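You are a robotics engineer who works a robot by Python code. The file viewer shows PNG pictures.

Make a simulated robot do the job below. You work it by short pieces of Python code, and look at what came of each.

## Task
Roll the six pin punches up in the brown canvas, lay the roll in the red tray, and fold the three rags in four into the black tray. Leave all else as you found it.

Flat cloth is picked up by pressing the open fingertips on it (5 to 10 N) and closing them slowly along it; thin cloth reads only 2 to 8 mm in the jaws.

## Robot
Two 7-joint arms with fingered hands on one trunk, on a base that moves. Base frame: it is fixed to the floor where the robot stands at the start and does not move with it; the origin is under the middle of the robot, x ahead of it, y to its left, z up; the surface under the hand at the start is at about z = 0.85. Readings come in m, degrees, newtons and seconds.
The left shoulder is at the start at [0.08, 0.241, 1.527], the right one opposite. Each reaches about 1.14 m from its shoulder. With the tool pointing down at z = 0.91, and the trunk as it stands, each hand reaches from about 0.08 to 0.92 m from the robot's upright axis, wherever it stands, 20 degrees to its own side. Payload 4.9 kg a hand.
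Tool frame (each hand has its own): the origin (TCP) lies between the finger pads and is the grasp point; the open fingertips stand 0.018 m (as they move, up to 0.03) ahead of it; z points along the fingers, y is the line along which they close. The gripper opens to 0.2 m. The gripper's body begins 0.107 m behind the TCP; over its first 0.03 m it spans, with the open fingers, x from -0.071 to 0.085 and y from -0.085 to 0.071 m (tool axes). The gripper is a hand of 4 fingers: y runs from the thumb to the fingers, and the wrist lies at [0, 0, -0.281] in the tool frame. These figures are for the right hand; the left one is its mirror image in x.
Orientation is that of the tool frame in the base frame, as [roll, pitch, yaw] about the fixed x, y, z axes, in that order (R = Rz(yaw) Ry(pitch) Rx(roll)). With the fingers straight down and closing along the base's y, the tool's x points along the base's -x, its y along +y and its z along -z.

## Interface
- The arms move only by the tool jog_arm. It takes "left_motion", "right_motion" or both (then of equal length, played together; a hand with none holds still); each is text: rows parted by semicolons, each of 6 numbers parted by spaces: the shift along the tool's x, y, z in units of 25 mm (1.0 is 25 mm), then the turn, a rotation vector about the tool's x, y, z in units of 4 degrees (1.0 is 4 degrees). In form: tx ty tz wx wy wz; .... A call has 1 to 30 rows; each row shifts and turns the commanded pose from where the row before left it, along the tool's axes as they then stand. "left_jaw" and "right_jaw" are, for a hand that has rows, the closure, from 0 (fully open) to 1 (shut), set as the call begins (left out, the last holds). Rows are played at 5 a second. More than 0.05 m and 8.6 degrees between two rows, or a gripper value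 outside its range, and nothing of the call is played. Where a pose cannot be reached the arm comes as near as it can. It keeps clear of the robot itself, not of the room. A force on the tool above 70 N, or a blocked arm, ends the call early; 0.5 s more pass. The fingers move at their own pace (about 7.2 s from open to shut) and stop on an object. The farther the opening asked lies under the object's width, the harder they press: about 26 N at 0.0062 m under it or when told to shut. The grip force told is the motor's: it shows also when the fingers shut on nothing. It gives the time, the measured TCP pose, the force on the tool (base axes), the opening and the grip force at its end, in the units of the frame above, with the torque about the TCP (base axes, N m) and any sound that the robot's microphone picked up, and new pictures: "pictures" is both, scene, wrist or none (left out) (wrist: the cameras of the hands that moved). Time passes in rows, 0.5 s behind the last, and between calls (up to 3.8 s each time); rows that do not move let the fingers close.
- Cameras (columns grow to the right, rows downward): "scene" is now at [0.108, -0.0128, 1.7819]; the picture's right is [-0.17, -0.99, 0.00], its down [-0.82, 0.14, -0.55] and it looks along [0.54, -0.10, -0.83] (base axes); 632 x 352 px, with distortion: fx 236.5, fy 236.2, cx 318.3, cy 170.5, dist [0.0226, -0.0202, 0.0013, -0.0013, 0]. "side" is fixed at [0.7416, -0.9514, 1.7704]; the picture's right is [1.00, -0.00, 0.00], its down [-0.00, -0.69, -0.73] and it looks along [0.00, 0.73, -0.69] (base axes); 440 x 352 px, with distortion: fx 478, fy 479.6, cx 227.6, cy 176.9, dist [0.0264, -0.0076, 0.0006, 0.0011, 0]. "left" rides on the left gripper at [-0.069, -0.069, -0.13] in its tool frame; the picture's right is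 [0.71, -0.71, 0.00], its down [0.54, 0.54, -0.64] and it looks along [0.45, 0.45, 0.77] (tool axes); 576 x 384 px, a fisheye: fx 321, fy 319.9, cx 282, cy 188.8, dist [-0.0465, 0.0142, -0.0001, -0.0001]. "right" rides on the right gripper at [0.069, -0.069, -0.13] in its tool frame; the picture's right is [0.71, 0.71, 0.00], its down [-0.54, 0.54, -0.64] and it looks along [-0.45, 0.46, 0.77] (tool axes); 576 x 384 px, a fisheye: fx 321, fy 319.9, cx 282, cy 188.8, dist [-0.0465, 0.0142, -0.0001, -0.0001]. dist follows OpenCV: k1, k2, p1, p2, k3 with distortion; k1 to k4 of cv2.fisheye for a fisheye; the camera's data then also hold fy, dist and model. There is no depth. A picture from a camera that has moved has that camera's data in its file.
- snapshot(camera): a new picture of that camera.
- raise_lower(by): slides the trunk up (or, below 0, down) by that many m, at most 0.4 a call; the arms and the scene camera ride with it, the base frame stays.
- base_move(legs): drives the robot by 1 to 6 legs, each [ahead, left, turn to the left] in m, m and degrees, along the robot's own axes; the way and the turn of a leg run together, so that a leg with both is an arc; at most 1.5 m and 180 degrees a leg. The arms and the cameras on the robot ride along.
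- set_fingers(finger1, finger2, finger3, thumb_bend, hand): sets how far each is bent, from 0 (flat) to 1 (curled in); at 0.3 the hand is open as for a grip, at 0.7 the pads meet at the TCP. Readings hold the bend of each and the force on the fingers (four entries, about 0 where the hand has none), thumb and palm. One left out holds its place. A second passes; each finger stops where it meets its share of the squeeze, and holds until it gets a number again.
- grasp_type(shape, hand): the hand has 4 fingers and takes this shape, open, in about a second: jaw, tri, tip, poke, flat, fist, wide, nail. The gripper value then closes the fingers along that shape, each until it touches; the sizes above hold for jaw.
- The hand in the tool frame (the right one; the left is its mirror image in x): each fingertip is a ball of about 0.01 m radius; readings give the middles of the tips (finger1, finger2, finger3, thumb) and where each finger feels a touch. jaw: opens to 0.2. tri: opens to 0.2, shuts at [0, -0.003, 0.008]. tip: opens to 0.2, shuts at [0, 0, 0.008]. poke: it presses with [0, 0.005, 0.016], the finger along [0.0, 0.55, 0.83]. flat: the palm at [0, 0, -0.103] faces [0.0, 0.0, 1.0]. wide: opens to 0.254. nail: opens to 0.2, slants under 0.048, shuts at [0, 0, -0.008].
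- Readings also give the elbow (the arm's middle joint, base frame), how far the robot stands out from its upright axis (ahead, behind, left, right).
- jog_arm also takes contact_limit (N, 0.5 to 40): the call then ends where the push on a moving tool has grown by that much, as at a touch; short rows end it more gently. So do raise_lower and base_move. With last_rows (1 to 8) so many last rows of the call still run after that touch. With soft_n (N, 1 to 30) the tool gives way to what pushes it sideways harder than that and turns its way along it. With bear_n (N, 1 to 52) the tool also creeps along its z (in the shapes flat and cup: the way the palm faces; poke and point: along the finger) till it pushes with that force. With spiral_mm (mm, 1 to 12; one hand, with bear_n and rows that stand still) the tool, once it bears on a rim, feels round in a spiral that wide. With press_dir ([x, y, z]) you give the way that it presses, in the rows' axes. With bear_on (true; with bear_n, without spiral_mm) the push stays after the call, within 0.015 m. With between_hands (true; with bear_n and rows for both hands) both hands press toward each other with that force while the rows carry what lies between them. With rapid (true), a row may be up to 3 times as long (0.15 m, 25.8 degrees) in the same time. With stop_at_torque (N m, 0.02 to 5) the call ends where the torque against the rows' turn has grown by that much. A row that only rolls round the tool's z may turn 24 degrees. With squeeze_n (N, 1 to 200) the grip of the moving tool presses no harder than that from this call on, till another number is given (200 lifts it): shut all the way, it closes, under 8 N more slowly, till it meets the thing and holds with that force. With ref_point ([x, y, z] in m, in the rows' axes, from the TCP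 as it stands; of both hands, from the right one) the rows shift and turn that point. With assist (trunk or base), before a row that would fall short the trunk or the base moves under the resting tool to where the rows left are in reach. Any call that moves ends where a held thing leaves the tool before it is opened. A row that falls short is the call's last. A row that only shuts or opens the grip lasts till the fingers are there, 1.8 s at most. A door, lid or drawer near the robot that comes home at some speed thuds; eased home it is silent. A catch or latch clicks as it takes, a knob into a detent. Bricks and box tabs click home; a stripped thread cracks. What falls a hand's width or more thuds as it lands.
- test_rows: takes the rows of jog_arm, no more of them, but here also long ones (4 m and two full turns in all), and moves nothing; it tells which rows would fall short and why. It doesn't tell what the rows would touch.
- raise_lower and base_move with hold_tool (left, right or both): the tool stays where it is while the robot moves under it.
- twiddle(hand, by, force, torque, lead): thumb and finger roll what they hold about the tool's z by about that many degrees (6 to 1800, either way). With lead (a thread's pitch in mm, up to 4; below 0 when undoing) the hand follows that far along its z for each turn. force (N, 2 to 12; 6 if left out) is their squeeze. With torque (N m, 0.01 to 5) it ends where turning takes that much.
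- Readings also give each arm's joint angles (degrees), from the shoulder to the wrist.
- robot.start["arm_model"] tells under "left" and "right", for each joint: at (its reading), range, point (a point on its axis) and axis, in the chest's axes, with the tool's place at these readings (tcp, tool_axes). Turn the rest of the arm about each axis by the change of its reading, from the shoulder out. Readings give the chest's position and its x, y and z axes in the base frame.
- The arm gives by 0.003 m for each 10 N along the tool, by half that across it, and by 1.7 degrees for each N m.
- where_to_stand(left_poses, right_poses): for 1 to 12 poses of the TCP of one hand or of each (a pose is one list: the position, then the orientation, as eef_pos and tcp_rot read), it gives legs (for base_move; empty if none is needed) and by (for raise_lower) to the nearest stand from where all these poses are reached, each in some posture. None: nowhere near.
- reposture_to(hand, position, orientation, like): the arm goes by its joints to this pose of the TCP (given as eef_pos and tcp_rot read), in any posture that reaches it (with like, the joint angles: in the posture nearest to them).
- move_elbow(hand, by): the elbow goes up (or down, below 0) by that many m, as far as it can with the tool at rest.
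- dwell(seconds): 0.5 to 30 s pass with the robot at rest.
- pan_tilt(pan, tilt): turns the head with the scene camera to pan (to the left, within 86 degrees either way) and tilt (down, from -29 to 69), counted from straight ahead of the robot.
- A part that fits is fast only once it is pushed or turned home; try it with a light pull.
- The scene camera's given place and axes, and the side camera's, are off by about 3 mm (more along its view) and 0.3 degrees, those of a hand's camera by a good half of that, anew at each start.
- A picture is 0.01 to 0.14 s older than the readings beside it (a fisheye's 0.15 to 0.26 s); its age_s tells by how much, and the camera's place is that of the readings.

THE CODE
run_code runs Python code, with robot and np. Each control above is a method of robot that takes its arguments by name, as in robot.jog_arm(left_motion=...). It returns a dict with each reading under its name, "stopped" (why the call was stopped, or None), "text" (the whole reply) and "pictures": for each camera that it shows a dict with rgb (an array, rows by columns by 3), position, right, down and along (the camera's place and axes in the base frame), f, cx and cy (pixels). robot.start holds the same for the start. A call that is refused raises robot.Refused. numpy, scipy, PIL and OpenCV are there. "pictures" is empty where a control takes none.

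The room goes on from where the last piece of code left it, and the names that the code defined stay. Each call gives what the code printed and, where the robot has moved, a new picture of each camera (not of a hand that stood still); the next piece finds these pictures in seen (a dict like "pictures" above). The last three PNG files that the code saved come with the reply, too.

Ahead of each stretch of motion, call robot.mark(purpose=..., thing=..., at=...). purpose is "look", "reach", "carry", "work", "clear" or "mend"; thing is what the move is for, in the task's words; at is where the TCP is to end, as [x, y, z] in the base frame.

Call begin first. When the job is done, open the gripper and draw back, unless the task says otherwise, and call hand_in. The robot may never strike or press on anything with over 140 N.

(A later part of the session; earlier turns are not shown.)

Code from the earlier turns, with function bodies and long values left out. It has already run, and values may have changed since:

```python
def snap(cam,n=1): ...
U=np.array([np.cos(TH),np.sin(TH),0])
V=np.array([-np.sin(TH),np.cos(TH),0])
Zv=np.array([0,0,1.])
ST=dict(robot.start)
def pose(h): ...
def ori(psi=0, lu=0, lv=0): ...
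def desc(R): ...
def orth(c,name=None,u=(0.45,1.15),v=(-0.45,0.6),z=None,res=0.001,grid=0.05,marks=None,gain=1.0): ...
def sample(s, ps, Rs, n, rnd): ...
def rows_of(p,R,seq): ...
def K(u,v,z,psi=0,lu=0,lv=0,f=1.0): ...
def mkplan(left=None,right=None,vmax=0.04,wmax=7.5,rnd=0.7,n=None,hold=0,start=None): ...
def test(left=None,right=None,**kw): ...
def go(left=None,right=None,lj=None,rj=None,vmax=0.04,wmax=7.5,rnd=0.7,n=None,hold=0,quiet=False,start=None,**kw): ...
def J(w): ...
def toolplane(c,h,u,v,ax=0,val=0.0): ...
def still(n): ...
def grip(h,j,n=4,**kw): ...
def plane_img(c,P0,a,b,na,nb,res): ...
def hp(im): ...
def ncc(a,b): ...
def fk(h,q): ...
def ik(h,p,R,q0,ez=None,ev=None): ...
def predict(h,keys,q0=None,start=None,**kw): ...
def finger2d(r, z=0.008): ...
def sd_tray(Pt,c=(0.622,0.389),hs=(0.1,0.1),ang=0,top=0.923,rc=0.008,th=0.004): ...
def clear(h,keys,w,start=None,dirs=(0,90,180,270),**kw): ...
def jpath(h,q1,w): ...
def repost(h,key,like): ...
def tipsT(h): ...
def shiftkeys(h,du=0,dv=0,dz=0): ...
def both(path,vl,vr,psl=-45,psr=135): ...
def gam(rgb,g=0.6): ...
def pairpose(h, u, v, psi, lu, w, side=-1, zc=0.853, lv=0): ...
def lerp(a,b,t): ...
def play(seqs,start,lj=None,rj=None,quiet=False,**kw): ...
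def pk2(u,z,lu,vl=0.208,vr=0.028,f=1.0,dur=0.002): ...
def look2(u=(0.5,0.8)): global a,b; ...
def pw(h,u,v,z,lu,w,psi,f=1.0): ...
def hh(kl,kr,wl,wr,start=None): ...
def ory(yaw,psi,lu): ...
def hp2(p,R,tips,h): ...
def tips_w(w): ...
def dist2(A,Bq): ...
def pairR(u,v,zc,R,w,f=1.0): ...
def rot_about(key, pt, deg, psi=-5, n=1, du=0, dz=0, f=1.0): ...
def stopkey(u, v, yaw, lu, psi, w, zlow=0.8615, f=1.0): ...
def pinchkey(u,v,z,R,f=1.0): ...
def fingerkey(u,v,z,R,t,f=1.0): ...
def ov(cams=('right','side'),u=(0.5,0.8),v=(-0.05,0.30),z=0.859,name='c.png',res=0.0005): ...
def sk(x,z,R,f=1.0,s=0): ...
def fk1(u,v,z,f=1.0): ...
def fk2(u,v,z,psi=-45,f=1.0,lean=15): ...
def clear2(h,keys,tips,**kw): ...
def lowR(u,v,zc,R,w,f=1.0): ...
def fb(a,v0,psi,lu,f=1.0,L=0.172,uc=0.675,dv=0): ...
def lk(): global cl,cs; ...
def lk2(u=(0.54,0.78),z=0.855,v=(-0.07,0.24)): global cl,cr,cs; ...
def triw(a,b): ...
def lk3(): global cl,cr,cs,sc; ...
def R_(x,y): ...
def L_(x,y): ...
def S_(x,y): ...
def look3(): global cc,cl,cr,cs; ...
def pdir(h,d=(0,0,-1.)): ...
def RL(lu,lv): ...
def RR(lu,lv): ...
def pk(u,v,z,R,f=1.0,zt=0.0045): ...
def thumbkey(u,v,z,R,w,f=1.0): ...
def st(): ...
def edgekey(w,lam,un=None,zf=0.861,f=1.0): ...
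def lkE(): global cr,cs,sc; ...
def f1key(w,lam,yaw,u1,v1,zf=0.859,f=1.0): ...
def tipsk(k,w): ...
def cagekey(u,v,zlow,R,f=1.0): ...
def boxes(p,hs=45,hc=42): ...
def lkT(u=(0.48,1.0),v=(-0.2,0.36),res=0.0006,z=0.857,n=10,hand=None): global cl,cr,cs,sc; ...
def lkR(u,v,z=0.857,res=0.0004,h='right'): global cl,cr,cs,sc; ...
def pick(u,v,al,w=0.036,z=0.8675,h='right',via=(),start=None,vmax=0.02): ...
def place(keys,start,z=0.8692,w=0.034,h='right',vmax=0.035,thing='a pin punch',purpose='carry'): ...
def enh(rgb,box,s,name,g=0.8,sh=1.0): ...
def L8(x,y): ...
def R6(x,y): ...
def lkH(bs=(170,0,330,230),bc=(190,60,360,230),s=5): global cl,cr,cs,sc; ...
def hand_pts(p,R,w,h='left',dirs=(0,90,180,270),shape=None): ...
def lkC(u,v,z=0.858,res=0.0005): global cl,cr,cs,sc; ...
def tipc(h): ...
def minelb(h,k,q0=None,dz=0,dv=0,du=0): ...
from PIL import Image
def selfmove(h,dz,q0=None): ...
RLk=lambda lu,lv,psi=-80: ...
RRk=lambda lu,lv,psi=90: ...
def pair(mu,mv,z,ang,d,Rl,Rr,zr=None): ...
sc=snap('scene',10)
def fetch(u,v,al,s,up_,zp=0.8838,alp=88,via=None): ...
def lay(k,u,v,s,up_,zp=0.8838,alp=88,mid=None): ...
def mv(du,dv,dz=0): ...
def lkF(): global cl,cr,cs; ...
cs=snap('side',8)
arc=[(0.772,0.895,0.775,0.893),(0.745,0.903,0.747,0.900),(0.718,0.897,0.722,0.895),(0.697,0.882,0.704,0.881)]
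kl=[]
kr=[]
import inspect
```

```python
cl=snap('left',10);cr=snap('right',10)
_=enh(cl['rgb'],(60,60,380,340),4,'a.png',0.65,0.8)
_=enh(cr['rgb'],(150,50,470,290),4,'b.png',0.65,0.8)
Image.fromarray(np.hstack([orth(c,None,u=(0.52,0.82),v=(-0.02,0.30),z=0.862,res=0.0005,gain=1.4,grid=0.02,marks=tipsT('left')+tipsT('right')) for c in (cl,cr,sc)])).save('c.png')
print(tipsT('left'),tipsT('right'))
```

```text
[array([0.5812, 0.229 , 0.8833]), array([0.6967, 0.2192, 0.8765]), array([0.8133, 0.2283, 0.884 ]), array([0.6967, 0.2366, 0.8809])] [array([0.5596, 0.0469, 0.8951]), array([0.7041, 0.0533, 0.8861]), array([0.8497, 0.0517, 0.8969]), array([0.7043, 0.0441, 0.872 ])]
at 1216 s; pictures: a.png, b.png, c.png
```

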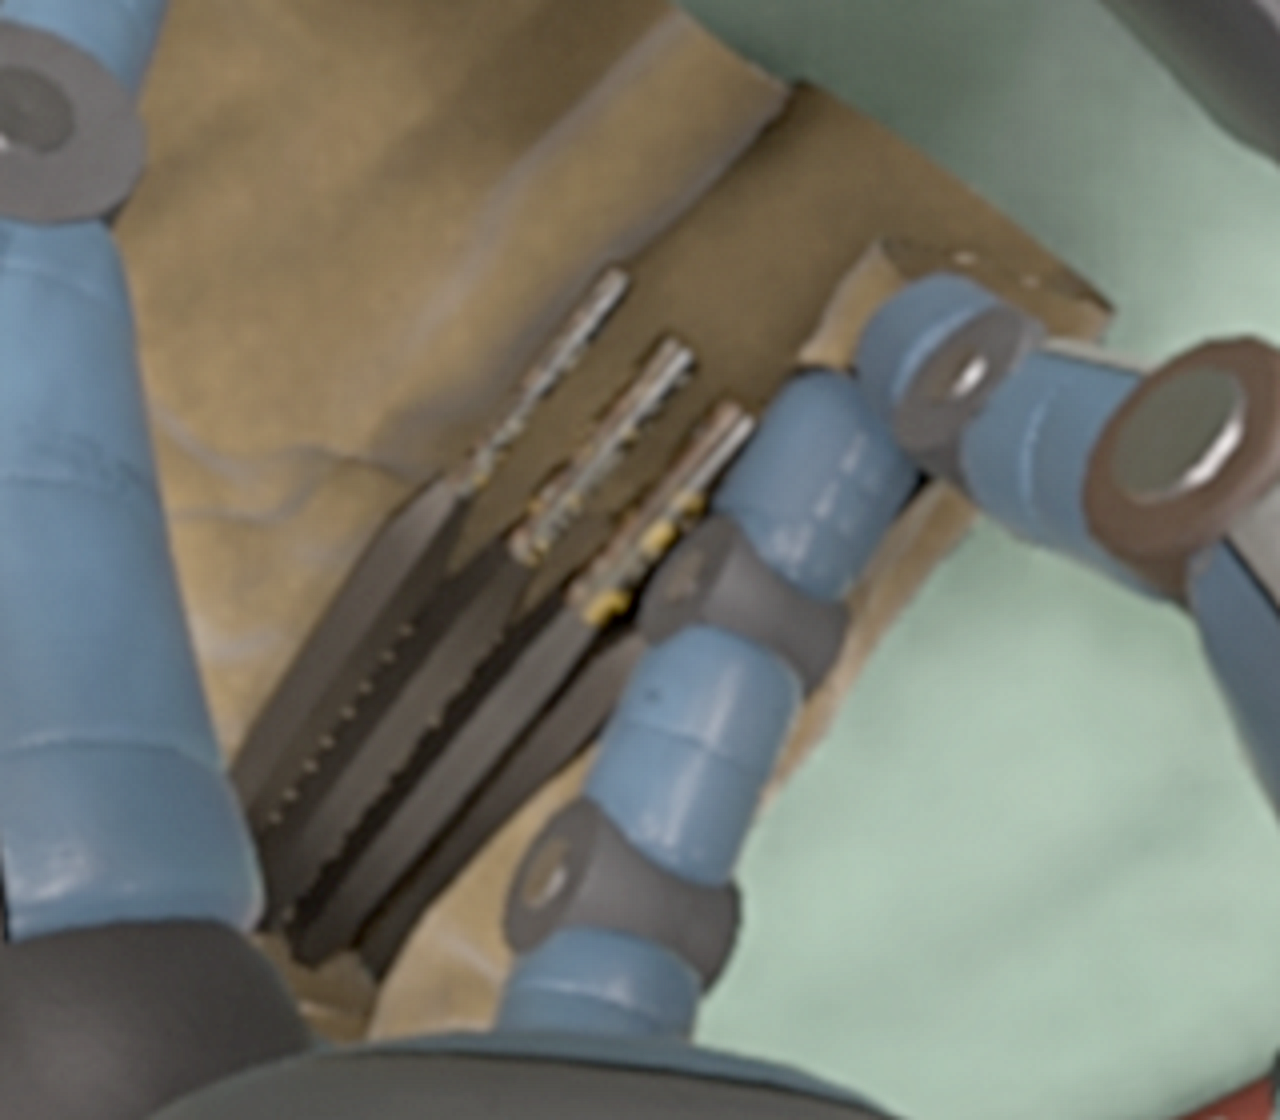

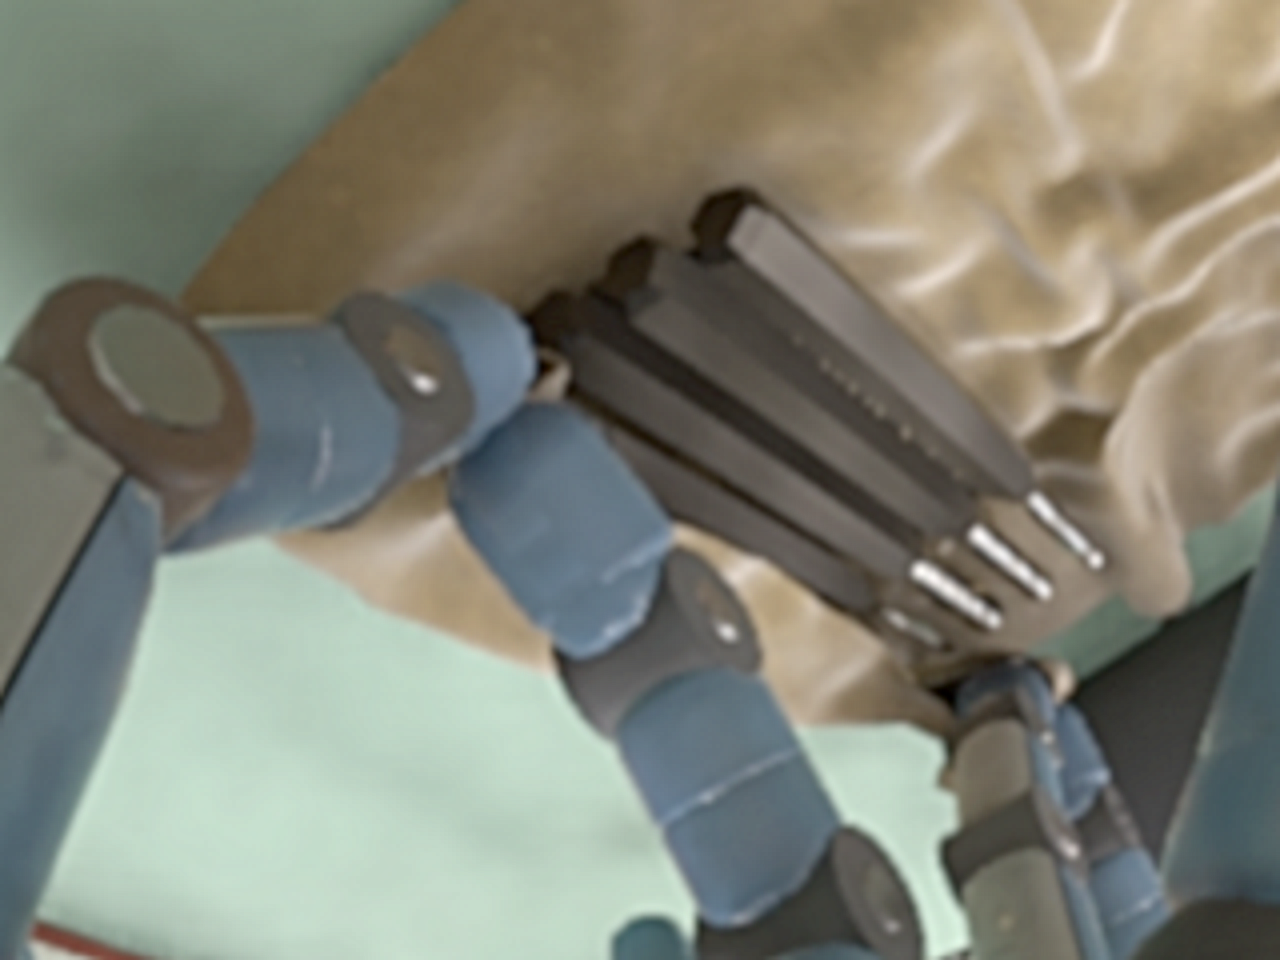

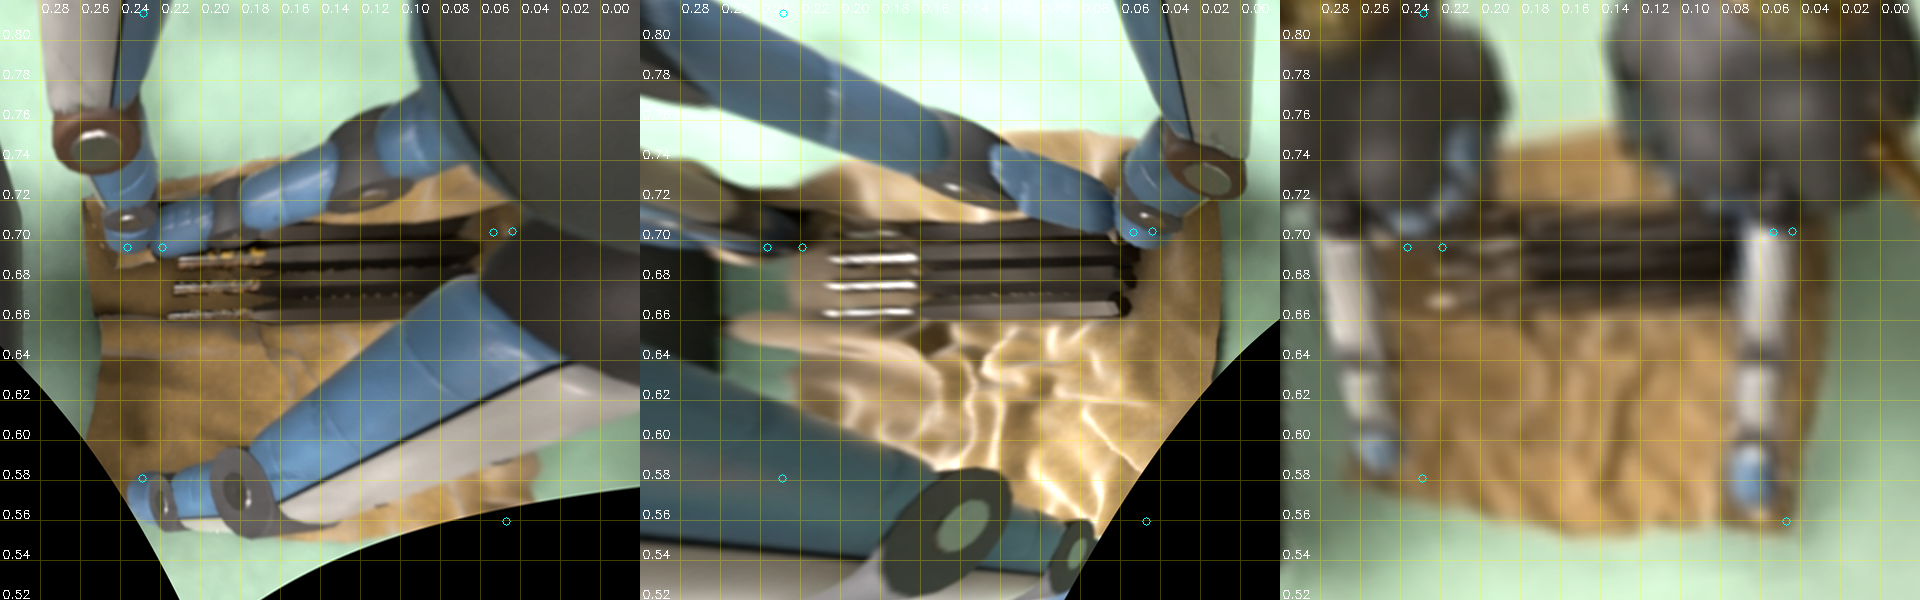

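```python
robot.mark(purpose='work',thing='brown canvas',at=[float(x) for x in pose('right')[0]])
grip('right',1.0,6)
cr=snap('right',8)
_=enh(cr['rgb'],(150,50,470,290),4,'b.png',0.65,0.8)
print(tipsT('right'))
```

```text
t 1217.7 stopped None
right uvz [0.7041 0.053  0.8847] psi,lu,lv [ 91.2   0.2 -18.1] F [2.6, -0.8, -1.2] w 0.0069 grip 26.1 ff [0.1, 0.1, 0.0, 0.0, 0.0, 0.1] 
    elbow [ 0.7152 -0.4006  1.353 ] q [28.4, 69.6, -121.2, 96.6, 59.6, -45.8, 9.2]
   tips [[0.117, 0.0, 0.0063], [-0.0003, 0.0042, 0.0007], [-0.1151, 0.0004, 0.0061], [0.0004, -0.0097, 0.0083]]
[array([0.5871, 0.0525, 0.8783]), array([0.7043, 0.0573, 0.8853]), array([0.8191, 0.0577, 0.8794]), array([0.7038, 0.0464, 0.8738])]
at 1218 s; pictures: scene, right, side, b.png
```

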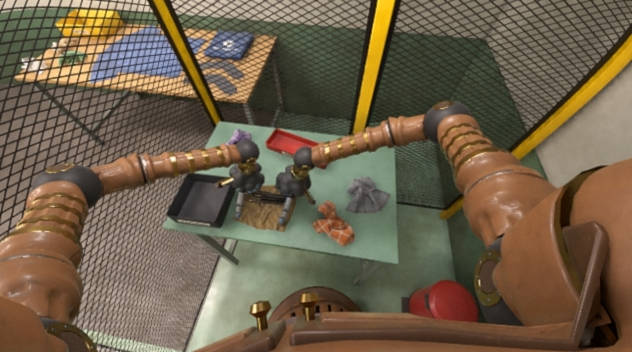

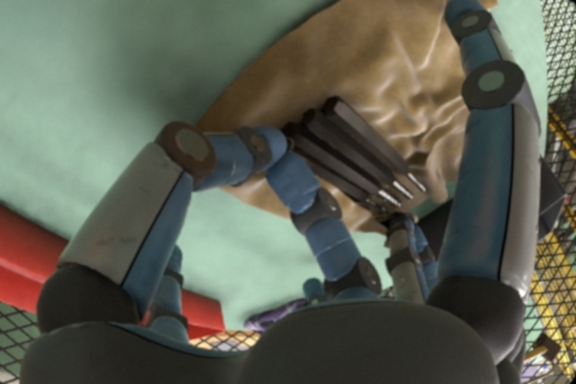

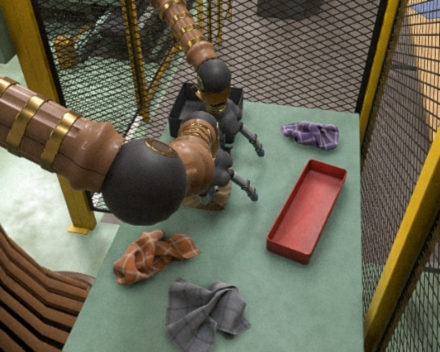

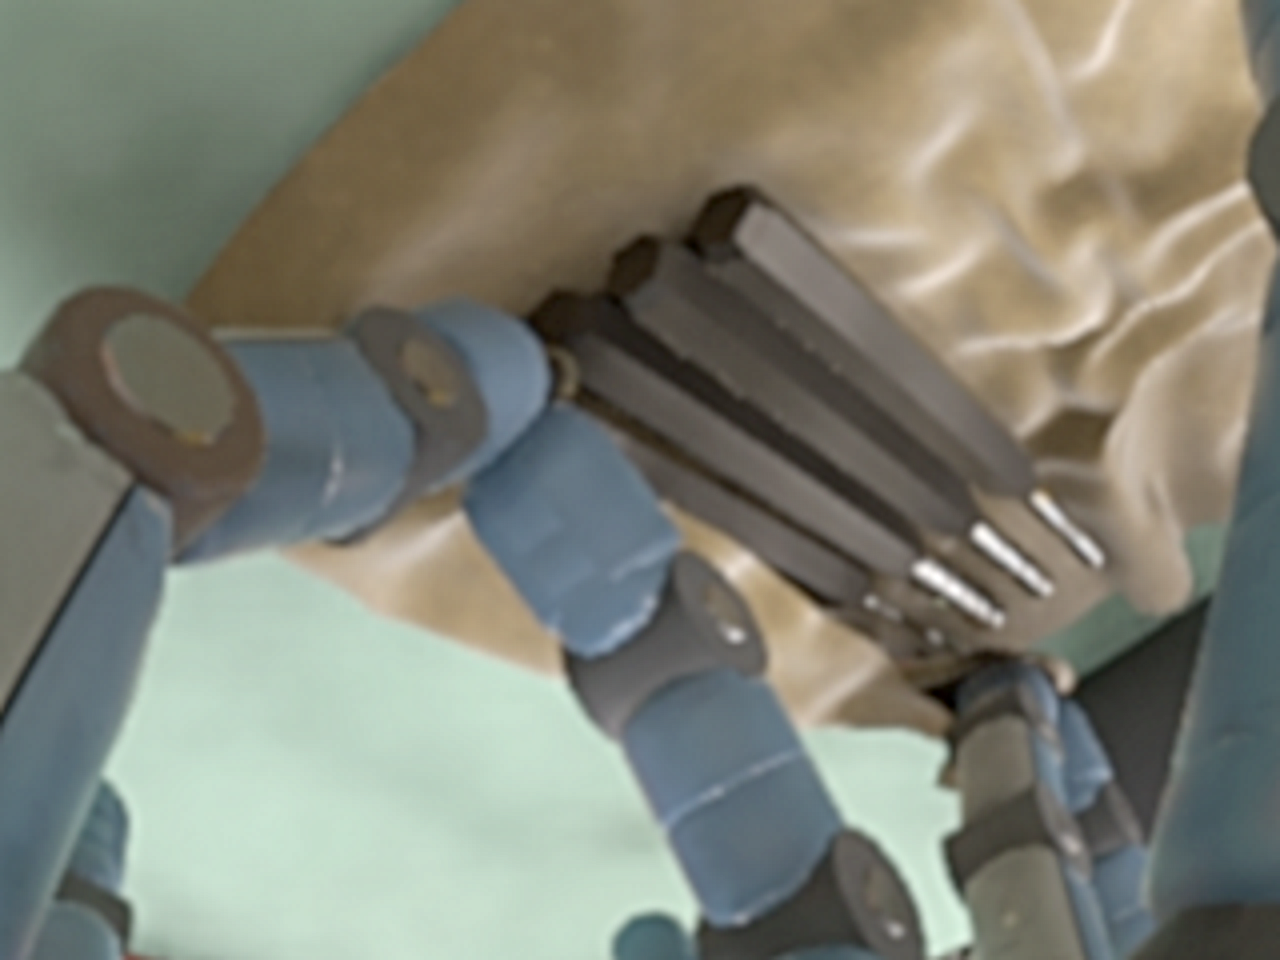

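```python
def rel(h,du=0,dv=0,dz=0,R=None,f=1.0,p0=None):
    p,R0=pose(h) if p0 is None else p0
    return (p+du*U+dv*V+dz*Zv,R0 if R is None else R,f)
kl=[rel('left',-0.008,0,0.016)];kr=[rel('right',-0.014,0,0.016)]
robot.mark(purpose='work',thing='brown canvas',at=[float(x) for x in kr[-1][0]])
go(left=kl,right=kr,vmax=0.006,hold=2)
def lkZ():
    global cl,cr,cs,sc
    cl=snap('left',8);cr=snap('right',8);sc=snap('scene',10);cs=snap('side',8)
    _=enh(cl['rgb'],(60,60,380,340),3.5,'a.png',0.65,0.8)
    _=enh(cr['rgb'],(150,50,470,290),3.5,'b.png',0.65,0.8)
    Image.fromarray(np.hstack([orth(c,None,u=(0.52,0.82),v=(-0.02,0.30),z=0.862,res=0.0005,gain=1.4,grid=0.02,marks=tipsT('left')+tipsT('right')) for c in (cl,cr,sc)])).save('c.png')
    for h in ('left','right'):
        t=np.array(ST[h+'_fingertips']);print(h,'tipgap',round(np.linalg.norm(t[1]-t[3]),4),'F',ST[h+'_mean force'],'grip',ST[h+'_finger_force'])
lkZ()
```

```text
t 1219.5 stopped None
left uvz [0.6893 0.2269 0.9052] psi,lu,lv [-90.1  -0.2 -13.9] F [-0.9, -2.7, -0.5] w 0.0 grip 25.6 ff [0.0, 0.1, 0.0, 0.0, 0.1, 0.0] 
    elbow [0.4095 0.42   1.348 ] q [38.9, 68.5, -115.9, 96.4, 54.3, -79.3, -37.9]
right uvz [0.6897 0.0535 0.9008] psi,lu,lv [ 91.1   0.2 -18.1] F [2.3, -1.0, -2.8] w 0.0069 grip 26.0 ff [0.0, 0.1, 0.1, 0.0, 0.0, 0.1] 
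    elbow [ 0.7186 -0.403   1.362 ] q [28.7, 70.8, -121.1, 100.2, 58.4, -47.2, 12.5]
    err left [-0.0001 -0.0001  0.    ] 0.0 rows 8
    err right [-0.0004  0.0004  0.0001] 0.1 rows 8
    ["left joints allow a turn about the tool's z of: [150.0, -260.0]", "right joints allow a turn about the tool's z of: [210.0, -210.0]", 'stops so far: 1']
left tipgap 0.0179 F [-0.41, -2.73, -0.68] grip 25.6
right tipgap 0.0159 F [2.32, -0.56, -2.16] grip 26.0
at 1220 s; pictures: scene, right, left, side, a.png, b.png, c.png
```

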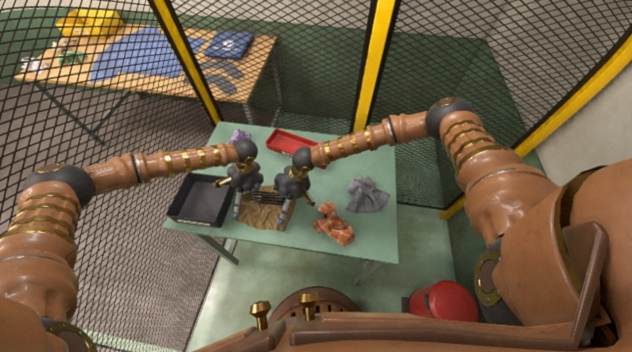

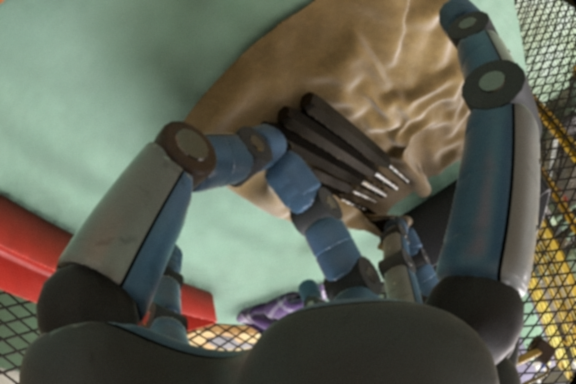

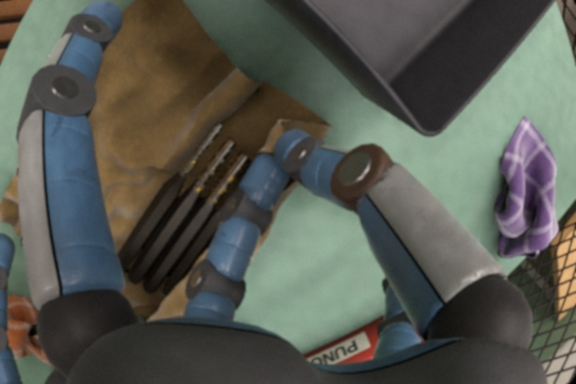

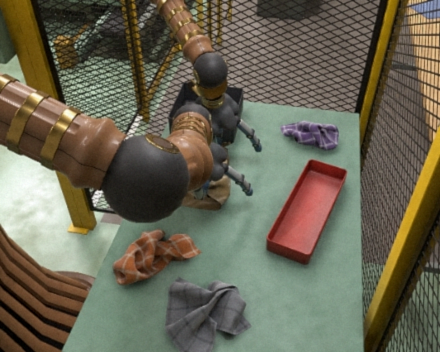

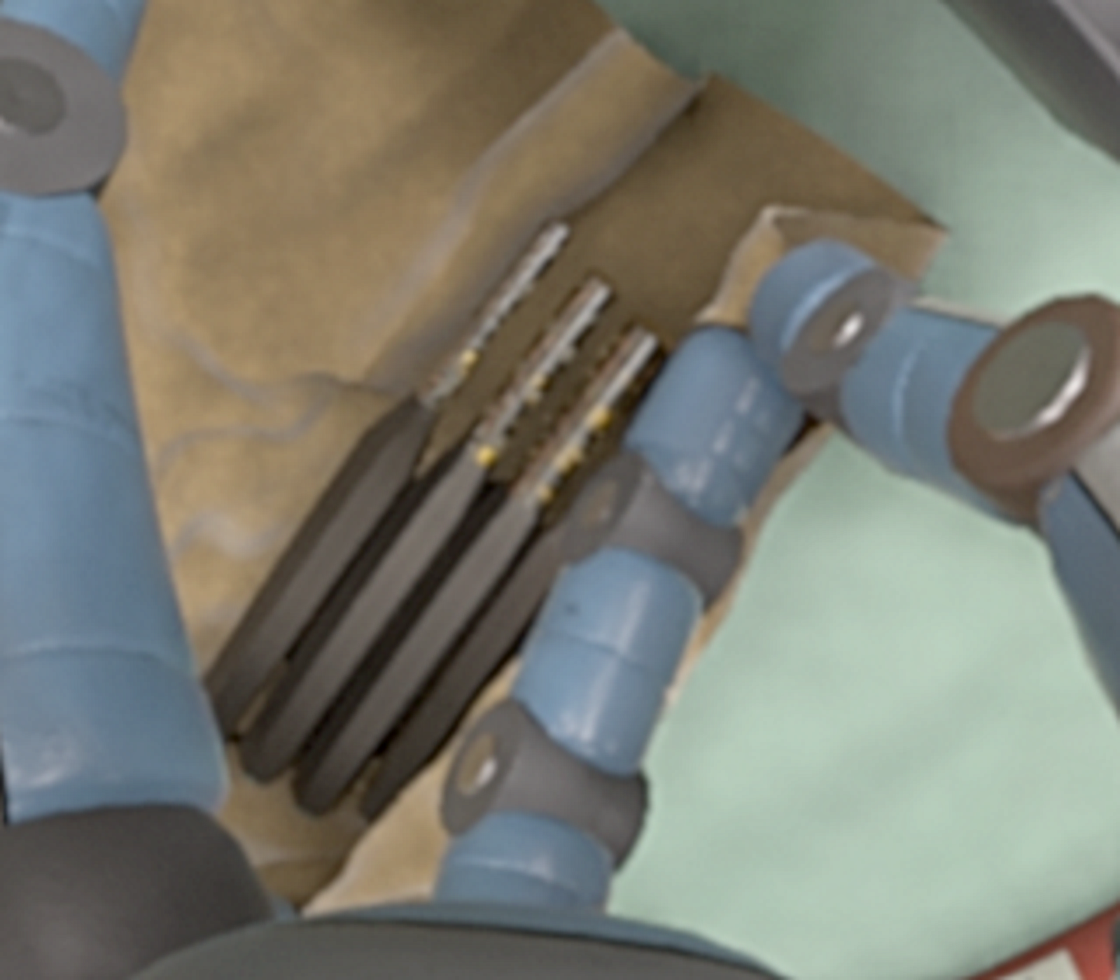

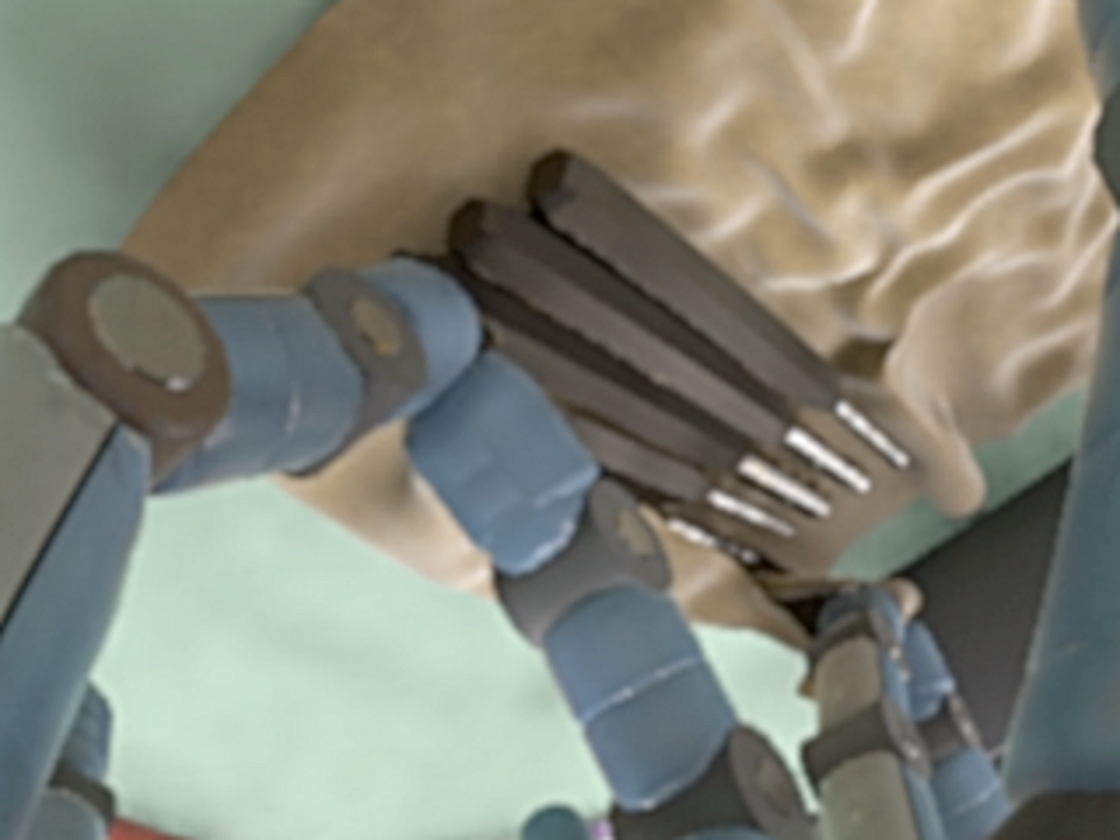

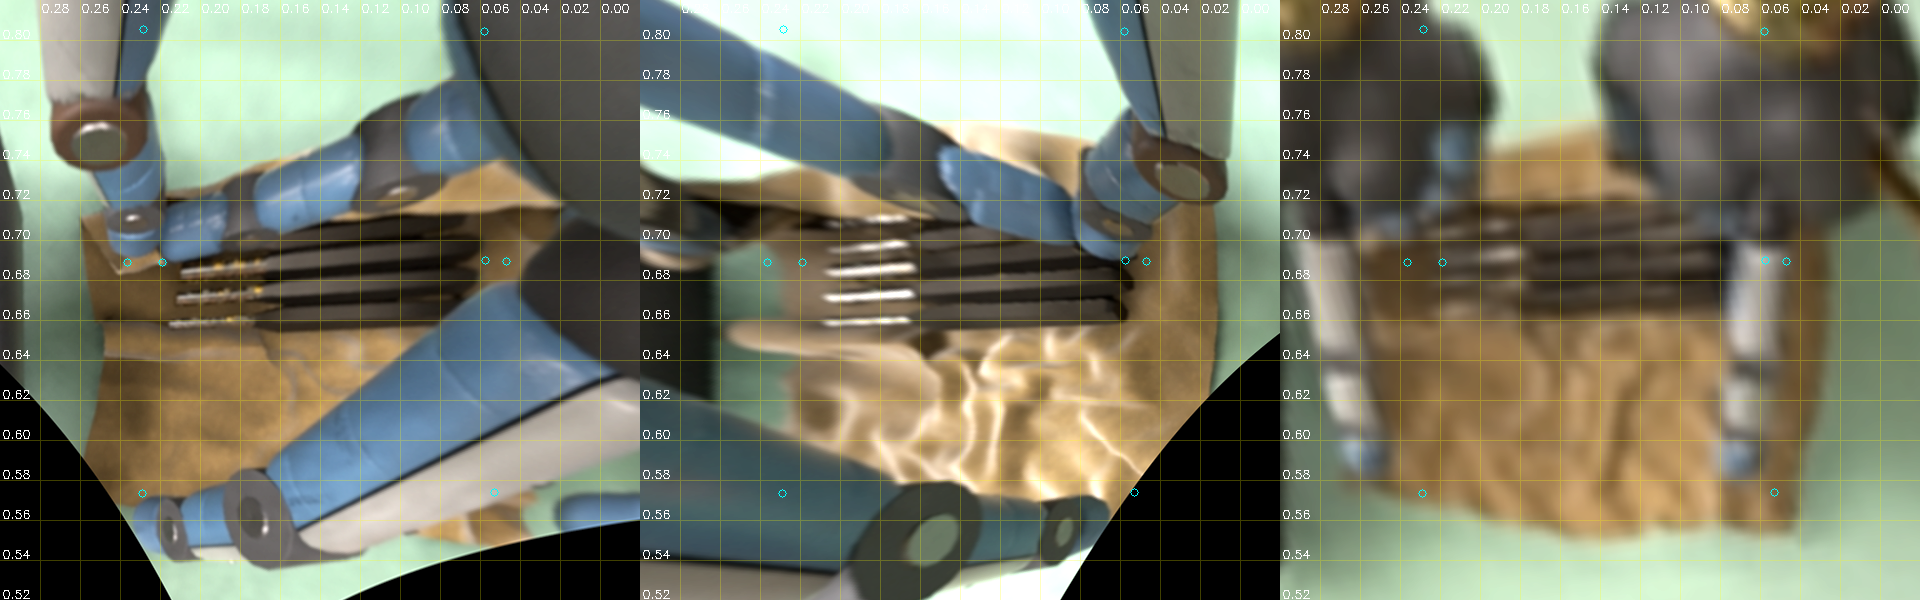

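```python
kl=[rel('left',-0.004,0,0.016)];kr=[rel('right',-0.006,0,0.02)]
robot.mark(purpose='work',thing='brown canvas',at=[float(x) for x in kr[-1][0]])
go(left=kl,right=kr,vmax=0.005,hold=2)
lkZ()
```

```text
t 1221.3 stopped None
left uvz [0.6854 0.2267 0.921 ] psi,lu,lv [-90.1  -0.2 -13.9] F [-0.5, -2.2, -0.6] w 0.0 grip 26.7 ff [0.0, 0.1, 0.1, 0.0, 0.0, 0.0] 
    elbow [0.4083 0.4269 1.359 ] q [39.5, 70.1, -115.9, 98.7, 55.4, -80.1, -37.0]
right uvz [0.6838 0.053  0.9205] psi,lu,lv [ 91.1   0.2 -18.1] F [2.5, 0.4, -2.2] w 0.0069 grip 26.0 ff [0.0, 0.1, 0.0, 0.0, 0.0, 0.0] 
    elbow [ 0.7215 -0.4076  1.371 ] q [29.3, 72.0, -120.2, 103.0, 58.4, -48.9, 13.8]
    err left [ 0.0001 -0.0002 -0.0002] 0.0 rows 8
    err right [ 0.0002 -0.0004 -0.0003] 0.0 rows 8
    ["left joints allow a turn about the tool's z of: [150.0, -260.0]", "right joints allow a turn about the tool's z of: [210.0, -220.0]", 'stops so far: 1']
left tipgap 0.0171 F [-0.49, -2.17, -0.57] grip 26.7
right tipgap 0.0156 F [3.22, 0.9, -1.52] grip 26.0
at 1221 s; pictures: scene, right, left, side, a.png, b.png, c.png
```

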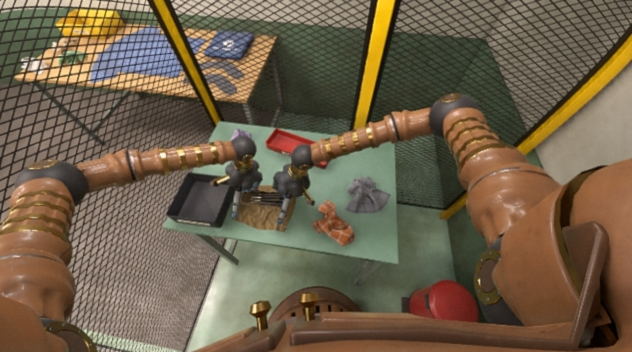

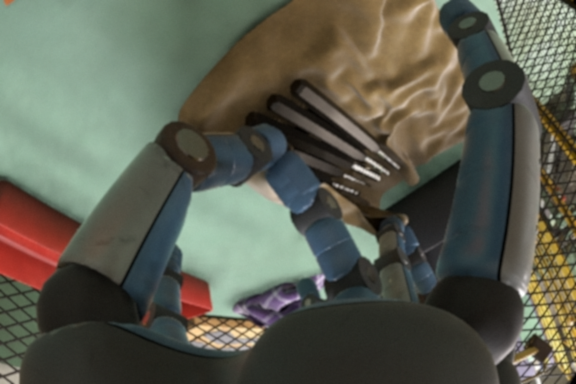

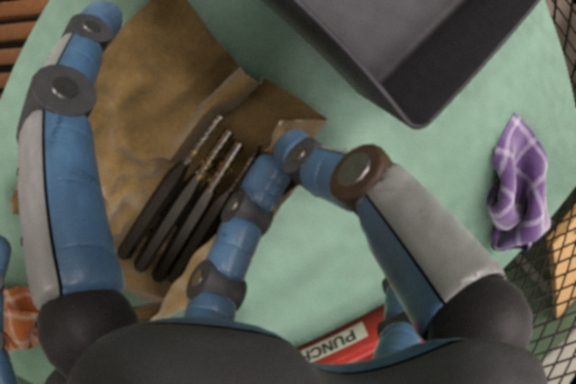

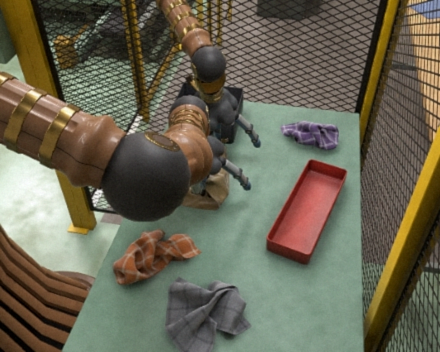

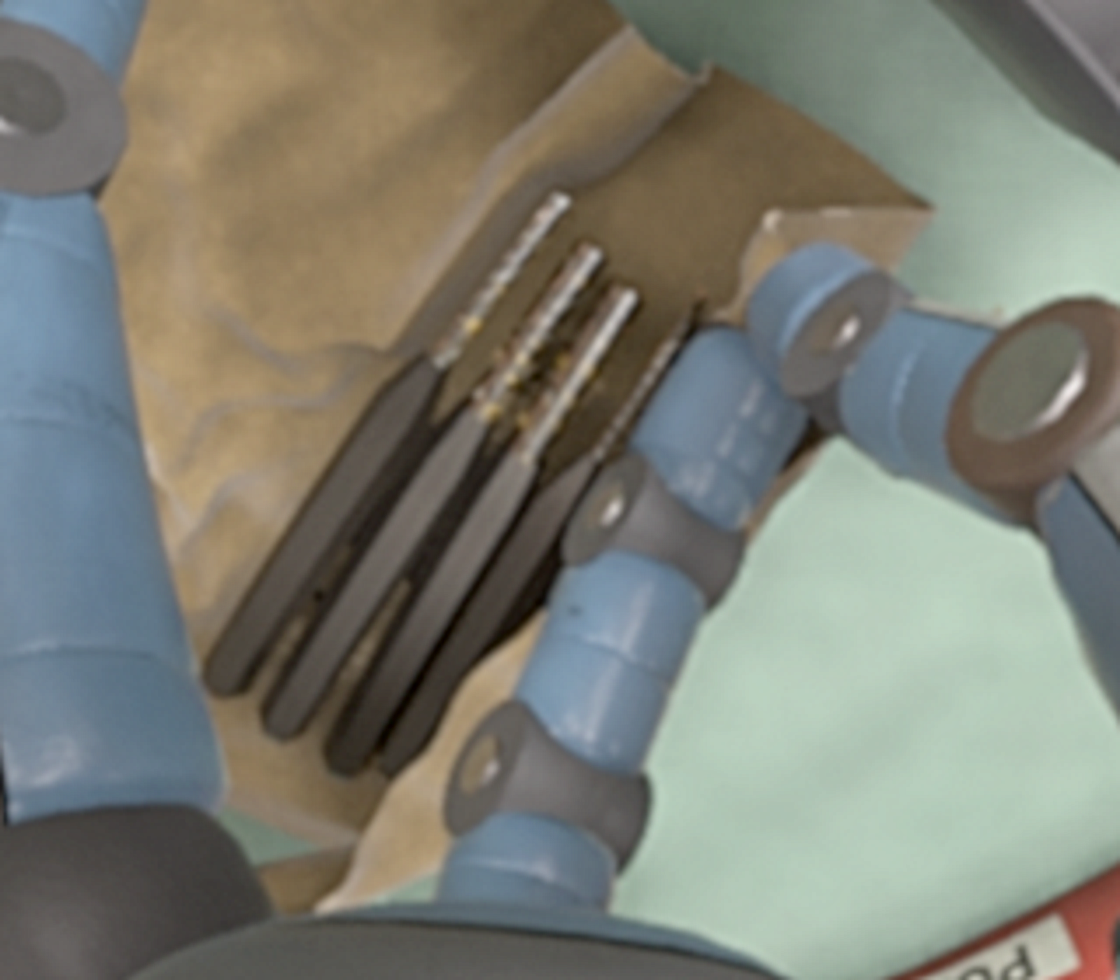

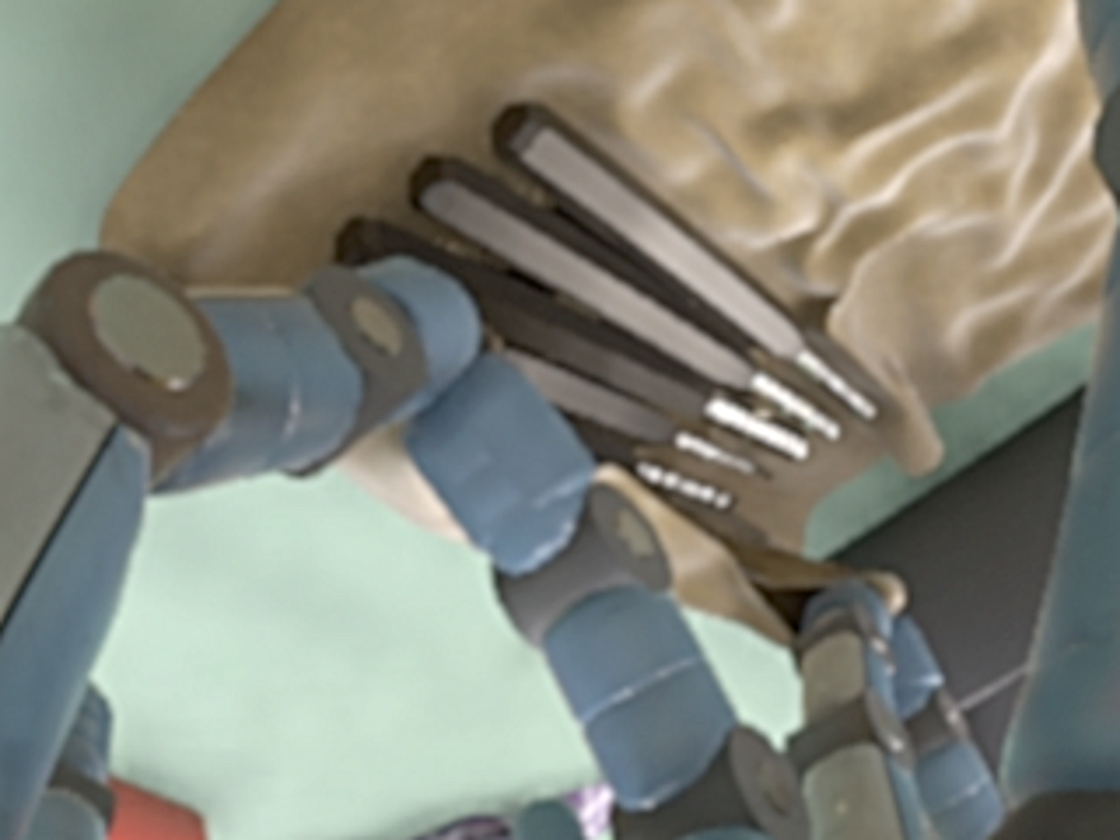

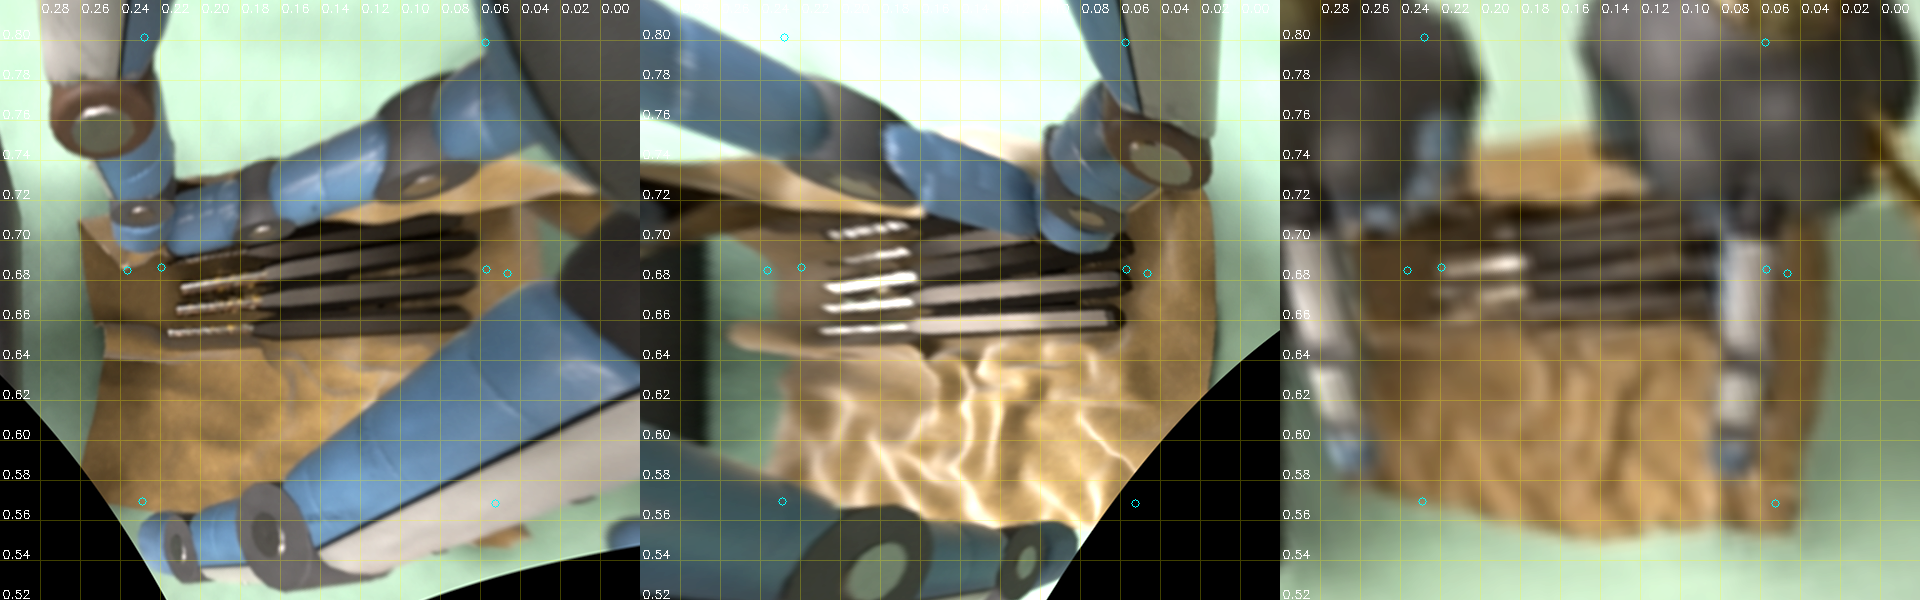

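```python
cs=snap('side',20);sc=snap('scene',20)
_=enh(cs['rgb'],(170,140,260,220),12,'a.png',0.7,0.8)
_=enh(sc['rgb'],(225,170,305,240),13,'b.png',0.7,0.8)
_=enh(cr['rgb'],(230,130,430,270),6,'c.png',0.7,0.8)
```

```text
at 1221 s; pictures: a.png, b.png, c.png
```

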